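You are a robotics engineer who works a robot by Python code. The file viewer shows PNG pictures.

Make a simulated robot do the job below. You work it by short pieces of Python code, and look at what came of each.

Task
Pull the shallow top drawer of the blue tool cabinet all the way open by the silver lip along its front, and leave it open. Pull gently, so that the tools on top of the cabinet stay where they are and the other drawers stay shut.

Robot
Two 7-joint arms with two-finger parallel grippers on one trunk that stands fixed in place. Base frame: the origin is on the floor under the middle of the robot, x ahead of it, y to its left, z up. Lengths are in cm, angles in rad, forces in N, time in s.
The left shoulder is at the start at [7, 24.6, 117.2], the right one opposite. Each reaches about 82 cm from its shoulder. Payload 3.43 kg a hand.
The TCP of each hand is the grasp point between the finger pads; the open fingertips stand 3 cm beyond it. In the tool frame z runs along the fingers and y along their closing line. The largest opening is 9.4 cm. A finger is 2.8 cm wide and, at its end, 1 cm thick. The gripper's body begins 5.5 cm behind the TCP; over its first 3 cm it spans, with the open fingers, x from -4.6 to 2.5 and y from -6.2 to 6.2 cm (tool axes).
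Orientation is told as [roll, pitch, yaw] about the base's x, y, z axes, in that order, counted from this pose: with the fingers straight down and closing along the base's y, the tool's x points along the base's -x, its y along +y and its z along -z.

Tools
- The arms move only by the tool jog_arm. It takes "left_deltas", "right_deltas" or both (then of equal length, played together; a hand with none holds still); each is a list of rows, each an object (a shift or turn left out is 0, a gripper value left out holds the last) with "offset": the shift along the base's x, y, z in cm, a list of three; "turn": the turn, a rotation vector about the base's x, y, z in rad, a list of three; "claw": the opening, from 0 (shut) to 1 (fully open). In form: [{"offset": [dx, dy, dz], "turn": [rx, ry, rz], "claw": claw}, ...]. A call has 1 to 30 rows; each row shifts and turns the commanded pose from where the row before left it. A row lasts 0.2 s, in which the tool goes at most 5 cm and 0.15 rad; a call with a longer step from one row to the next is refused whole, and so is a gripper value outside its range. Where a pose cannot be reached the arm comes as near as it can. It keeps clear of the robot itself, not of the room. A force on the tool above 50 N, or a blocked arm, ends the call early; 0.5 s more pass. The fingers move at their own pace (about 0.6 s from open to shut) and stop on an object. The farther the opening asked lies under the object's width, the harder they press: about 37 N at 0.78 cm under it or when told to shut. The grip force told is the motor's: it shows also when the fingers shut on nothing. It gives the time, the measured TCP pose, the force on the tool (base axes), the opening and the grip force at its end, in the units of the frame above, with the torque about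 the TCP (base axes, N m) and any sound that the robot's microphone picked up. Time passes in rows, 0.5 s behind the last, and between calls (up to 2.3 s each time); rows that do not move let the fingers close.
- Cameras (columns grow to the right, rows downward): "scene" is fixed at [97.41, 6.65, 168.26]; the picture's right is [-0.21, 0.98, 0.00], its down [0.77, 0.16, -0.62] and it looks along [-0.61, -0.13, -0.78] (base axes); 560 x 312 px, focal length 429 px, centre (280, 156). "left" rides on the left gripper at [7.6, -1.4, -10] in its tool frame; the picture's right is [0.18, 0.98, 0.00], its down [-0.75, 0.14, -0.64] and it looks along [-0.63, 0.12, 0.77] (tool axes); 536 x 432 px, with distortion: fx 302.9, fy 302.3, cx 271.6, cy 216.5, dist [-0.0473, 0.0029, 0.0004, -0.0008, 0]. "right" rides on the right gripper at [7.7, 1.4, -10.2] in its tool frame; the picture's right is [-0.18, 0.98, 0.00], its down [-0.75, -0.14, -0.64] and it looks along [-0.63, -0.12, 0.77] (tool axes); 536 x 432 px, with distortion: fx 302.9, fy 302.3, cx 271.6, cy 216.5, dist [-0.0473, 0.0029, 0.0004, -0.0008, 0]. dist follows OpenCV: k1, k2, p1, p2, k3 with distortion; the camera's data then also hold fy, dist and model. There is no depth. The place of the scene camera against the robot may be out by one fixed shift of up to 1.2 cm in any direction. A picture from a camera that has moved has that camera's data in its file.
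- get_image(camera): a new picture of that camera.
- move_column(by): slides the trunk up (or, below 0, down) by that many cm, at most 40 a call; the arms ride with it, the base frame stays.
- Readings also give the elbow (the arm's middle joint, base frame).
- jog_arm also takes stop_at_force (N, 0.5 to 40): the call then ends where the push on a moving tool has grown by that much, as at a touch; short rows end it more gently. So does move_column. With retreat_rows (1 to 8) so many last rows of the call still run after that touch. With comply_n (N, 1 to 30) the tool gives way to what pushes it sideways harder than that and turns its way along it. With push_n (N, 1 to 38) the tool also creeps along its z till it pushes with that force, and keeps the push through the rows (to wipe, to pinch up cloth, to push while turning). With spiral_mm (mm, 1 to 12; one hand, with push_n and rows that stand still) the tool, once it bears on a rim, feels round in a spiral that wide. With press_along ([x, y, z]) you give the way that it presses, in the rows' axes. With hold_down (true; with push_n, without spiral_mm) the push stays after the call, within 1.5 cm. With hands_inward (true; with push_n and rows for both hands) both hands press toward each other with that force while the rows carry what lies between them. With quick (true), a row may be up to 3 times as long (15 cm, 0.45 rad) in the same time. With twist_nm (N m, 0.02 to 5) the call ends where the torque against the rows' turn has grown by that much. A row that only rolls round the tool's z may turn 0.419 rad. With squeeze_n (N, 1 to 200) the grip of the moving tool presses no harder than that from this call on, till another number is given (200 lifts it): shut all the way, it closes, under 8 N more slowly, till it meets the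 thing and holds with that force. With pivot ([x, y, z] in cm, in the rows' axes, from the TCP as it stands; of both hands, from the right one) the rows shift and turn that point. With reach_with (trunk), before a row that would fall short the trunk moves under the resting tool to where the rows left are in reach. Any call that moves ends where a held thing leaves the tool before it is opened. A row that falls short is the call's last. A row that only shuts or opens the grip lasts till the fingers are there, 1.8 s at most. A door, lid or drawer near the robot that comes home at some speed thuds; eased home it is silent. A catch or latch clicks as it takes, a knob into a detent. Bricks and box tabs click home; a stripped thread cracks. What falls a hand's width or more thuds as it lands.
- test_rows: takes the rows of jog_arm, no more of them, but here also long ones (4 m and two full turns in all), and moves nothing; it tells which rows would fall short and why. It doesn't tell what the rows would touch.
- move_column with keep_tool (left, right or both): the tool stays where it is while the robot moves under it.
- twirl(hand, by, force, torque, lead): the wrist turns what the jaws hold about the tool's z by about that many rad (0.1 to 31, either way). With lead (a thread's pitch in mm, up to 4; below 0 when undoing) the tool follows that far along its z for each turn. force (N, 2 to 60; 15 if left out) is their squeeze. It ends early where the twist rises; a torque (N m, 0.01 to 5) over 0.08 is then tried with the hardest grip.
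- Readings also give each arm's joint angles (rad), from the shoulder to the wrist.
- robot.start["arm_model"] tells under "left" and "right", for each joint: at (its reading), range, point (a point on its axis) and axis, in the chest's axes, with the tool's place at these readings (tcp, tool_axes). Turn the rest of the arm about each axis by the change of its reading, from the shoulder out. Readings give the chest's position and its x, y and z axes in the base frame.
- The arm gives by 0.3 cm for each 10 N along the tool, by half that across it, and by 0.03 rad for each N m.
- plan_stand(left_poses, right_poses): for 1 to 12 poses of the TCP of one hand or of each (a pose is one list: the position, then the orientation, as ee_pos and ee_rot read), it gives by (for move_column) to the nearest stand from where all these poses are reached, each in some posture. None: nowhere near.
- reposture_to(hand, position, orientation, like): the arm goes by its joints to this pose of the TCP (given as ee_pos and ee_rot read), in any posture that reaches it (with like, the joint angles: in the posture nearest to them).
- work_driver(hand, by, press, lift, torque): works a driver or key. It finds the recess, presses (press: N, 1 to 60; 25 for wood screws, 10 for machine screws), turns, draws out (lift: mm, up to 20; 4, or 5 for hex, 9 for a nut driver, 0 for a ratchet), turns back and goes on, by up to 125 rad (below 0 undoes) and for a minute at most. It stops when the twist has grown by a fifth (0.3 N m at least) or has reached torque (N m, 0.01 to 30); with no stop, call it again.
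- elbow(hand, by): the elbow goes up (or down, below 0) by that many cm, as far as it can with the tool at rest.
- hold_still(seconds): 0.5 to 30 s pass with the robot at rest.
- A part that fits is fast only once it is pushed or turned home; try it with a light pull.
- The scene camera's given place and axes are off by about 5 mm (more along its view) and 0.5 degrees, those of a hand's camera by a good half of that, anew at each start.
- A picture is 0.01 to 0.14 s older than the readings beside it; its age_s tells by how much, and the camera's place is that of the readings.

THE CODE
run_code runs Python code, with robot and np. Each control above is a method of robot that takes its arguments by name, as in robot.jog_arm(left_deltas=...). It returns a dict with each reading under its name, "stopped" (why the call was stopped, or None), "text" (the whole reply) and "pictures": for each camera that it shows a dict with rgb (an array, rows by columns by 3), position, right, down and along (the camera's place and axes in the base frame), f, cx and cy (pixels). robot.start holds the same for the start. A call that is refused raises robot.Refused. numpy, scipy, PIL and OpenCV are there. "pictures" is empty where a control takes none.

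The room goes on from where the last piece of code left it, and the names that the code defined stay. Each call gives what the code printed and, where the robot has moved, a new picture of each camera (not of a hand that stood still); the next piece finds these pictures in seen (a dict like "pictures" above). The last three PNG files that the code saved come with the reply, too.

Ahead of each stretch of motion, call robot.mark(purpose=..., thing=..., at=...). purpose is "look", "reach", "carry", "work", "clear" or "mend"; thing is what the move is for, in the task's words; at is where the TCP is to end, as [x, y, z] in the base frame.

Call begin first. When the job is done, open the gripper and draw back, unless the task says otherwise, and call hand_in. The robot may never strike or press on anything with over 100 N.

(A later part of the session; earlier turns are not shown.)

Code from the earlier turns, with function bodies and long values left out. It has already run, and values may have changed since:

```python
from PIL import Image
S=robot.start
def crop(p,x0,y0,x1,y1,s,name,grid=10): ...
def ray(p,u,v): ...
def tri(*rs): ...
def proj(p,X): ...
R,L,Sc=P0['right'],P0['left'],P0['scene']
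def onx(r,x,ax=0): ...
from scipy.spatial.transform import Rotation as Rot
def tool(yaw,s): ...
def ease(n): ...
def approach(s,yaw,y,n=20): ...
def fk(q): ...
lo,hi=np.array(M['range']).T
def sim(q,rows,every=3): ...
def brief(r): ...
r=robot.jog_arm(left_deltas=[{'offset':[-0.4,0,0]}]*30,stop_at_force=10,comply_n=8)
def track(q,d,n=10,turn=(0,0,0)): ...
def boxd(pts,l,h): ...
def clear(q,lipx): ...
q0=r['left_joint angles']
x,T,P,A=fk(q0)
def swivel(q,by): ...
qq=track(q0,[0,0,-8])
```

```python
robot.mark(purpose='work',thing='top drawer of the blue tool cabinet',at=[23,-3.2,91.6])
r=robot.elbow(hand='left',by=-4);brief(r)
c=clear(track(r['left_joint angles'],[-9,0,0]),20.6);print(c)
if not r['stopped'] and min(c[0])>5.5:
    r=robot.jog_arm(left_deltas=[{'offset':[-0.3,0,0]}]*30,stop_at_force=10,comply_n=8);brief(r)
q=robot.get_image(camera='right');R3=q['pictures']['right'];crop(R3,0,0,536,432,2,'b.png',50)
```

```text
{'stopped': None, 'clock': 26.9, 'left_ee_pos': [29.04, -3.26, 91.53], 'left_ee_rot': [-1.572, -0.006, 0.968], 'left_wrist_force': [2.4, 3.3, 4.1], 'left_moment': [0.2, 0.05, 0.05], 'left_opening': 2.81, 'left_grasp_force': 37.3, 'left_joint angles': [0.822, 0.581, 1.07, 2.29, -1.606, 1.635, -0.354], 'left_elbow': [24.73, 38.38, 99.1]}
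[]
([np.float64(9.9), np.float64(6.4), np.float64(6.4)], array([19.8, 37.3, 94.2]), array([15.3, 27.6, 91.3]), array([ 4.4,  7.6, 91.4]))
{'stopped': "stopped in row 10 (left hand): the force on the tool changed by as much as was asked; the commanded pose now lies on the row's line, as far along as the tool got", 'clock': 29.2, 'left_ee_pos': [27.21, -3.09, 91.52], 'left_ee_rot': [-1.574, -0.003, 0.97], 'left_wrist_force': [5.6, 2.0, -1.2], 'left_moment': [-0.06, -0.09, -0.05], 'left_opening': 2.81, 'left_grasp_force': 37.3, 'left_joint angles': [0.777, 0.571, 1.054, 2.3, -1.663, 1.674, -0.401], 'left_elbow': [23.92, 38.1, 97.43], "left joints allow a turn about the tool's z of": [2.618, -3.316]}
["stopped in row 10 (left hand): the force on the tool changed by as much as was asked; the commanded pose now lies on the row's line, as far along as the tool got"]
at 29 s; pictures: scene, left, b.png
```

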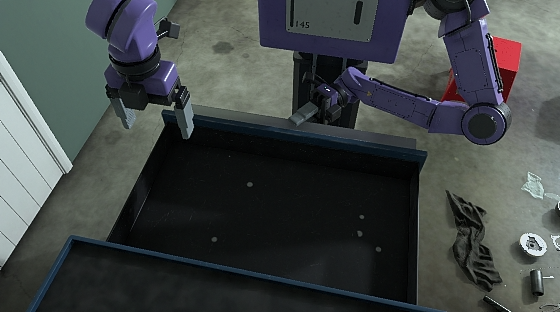

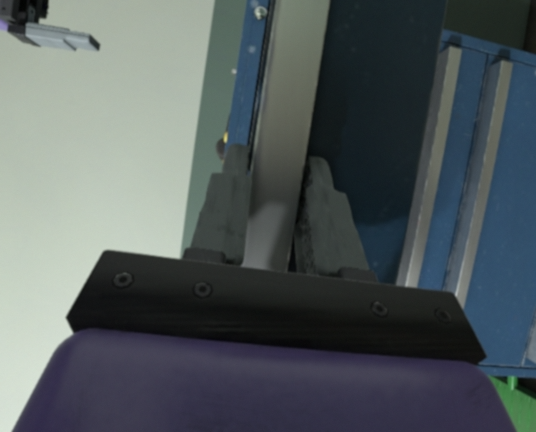

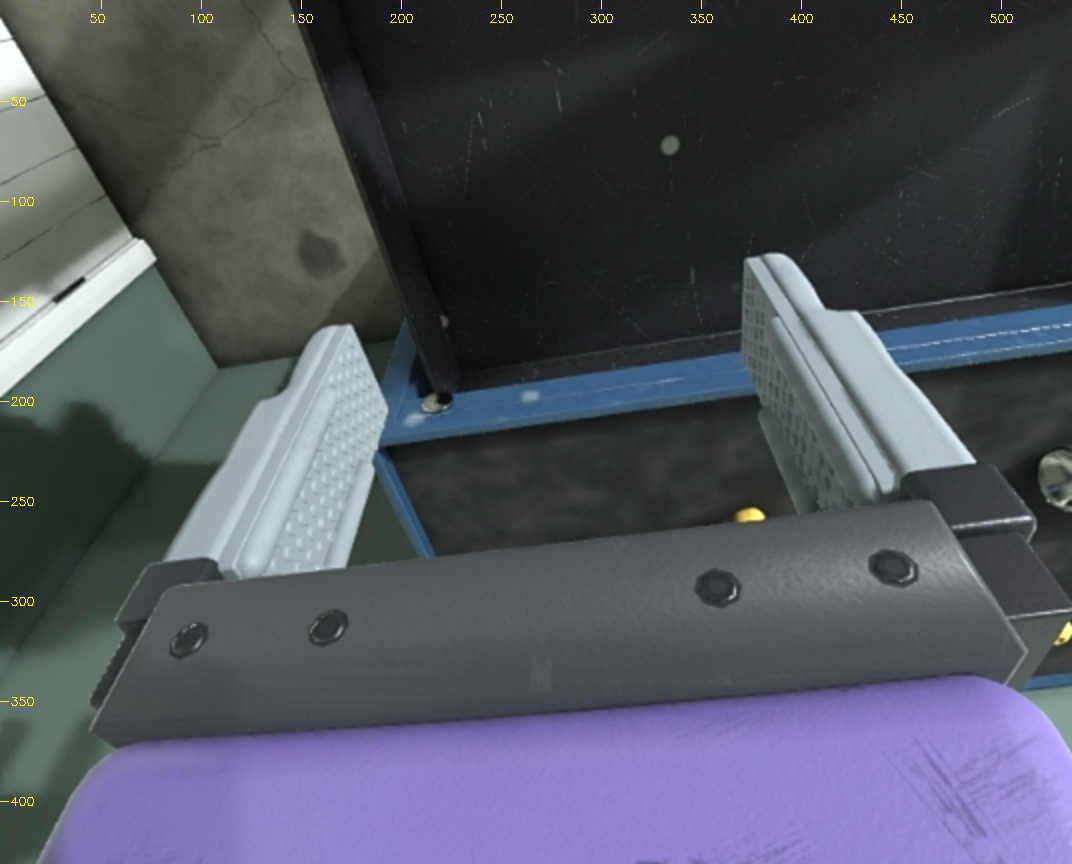

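```python
for z in (83.5,84.5): print('back wall',onx(ray(R3,300,173),z,2),onx(ray(R3,500,146),z,2))
q0=r['left_joint angles'];S3=seen['scene']
for d in ([-9,6.2,0],[-10,8,0],[-11,9,0]):
    print(d,robot.test_rows(left_deltas=[{'offset':(np.array(d)*a).tolist()} for a in ease(8)])['text'][:200])
    for f in (.3,.6,1): 
        qq=track(q0,np.array(d)*f);print('  ',clear(qq,27.6),qq.round(2))
```

```text
back wall [ 72.87 -22.42  83.5 ] [73.5   9.71 83.5 ]
back wall [ 72.24 -22.42  84.5 ] [72.85  8.97 84.5 ]
[-9, 6.2, 0] every row is in reach
   ([np.float64(14.4), np.float64(10.6), np.float64(10.5)], array([22.3, 39.6, 97.4]), array([18.7, 29.8, 93.5]), array([ 8.9,  9.4, 91.4])) [ 0.72  0.63  1.    2.35 -1.78  1.7  -0.43]
   ([np.float64(16.2), np.float64(13.5), np.float64(13.4)], array([20.5, 41.1, 97.2]), array([16.4, 31.5, 93.4]), array([ 6.2, 11.3, 91.4])) [ 0.67  0.68  0.94  2.38 -1.9   1.73 -0.45]
   ([np.float64(18.8), np.float64(17.3), np.float64(17.2)], array([18. , 43. , 97.3]), array([13.3, 33.8, 93.4]), array([ 2.6, 13.8, 91.4])) [ 0.6   0.76  0.85  2.41 -2.08  1.76 -0.46]
[-10, 8, 0] every row is in reach
   ([np.float64(15.0), np.float64(11.2), np.float64(11.0)], array([22.1, 40.1, 97.5]), array([18.4, 30.4, 93.6]), array([ 8.6, 10. , 91.4])) [ 0.72  0.65  0.99  2.36 -1.8   1.7  -0.42]
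   ([np.float64(17.3), np.float64(14.6), np.float64(14.4)], array([20. , 42. , 97.7]), array([15.8, 32.6, 93.7]), array([ 5.6, 12.4, 91.4])) [ 0.67  0.72  0.91  2.4  -1.94  1.73 -0.43]
   ([np.float64(20.8), np.float64(19.1), np.float64(18.9)], array([17.1, 44.5, 98.3]), array([12.2, 35.5, 94.1]), array([ 1.6, 15.6, 91.4])) [ 0.59  0.83  0.8   2.42 -2.15  1.76 -0.43]
[-11, 9, 0] every row is in reach
   ([np.float64(15.2), np.float64(11.5), np.float64(11.4)], array([21.9, 40.4, 97.6]), array([18.1, 30.7, 93.7]), array([ 8.3, 10.3, 91.4])) [ 0.72  0.66  0.98  2.36 -1.81  1.71 -0.42]
   ([np.float64(18.0), np.float64(15.3), np.float64(15.1)], array([19.5, 42.5, 97.8]), array([15.2, 33.1, 93.8]), array([ 5. , 13. , 91.4])) [ 0.66  0.74  0.89  2.41 -1.98  1.73 -0.43]
   ([np.float64(21.8), np.float64(20.4), np.float64(20.2)], array([16.4, 45.2, 98.8]), array([11.3, 36.4, 94.4]), array([ 0.6, 16.6, 91.4])) [ 0.58  0.86  0.77  2.43 -2.21  1.77 -0.42]
at 29 s; pictures: scene
```

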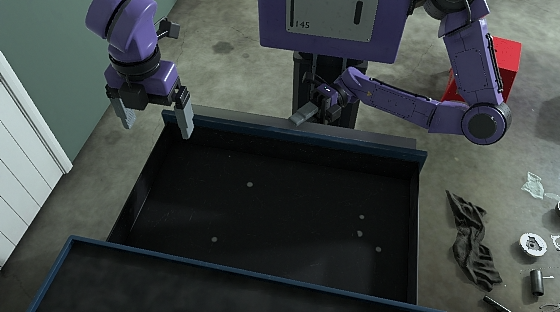

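```python
d=np.array([-10,8,0.])
robot.mark(purpose='clear',thing='silver lip of the top drawer',at=(np.array(r['left_ee_pos'])+d).tolist())
r=robot.jog_arm(left_deltas=[{'claw':0.65}]+[{'offset':(d*a).tolist(),'claw':min(1,0.7+0.06*i)} for i,a in enumerate(ease(8))]);brief(r)
q=robot.get_image(camera='right');R4=q['pictures']['right']
Image.fromarray(np.hstack([R['rgb'],R3['rgb'],R4['rgb']])).save('b.png')
```

```text
{'stopped': None, 'clock': 32.7, 'left_ee_pos': [17.08, 4.8, 91.59], 'left_ee_rot': [-1.573, -0.012, 0.968], 'left_wrist_force': [-0.7, 0.6, -0.4], 'left_moment': [-0.01, -0.01, 0.0], 'left_opening': 9.39, 'left_grasp_force': 0.1, 'left_joint angles': [0.602, 0.819, 0.791, 2.424, -2.161, 1.777, -0.443], 'left_elbow': [17.51, 44.28, 98.76], "left joints allow a turn about the tool's z of": [2.793, -0.698]}
[]
at 33 s; pictures: scene, left, b.png
```

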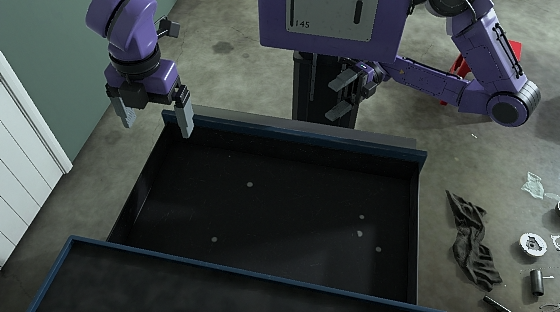

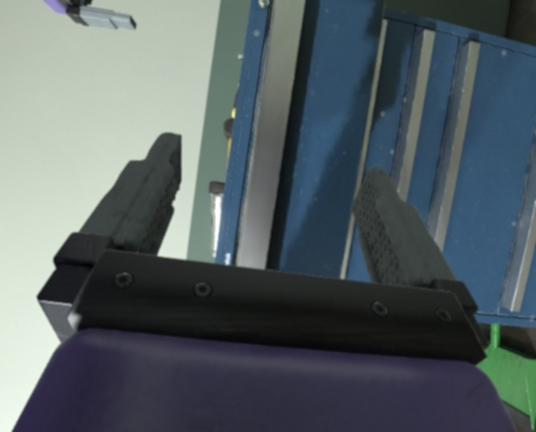

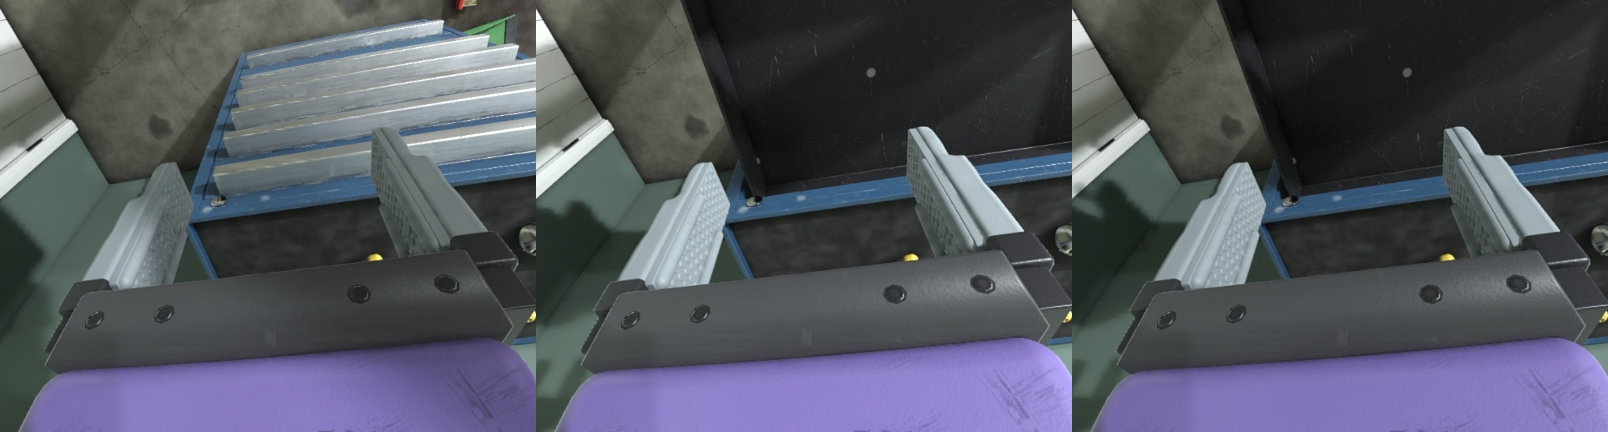

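Request:
hand_in()

```text
Handed in.
```

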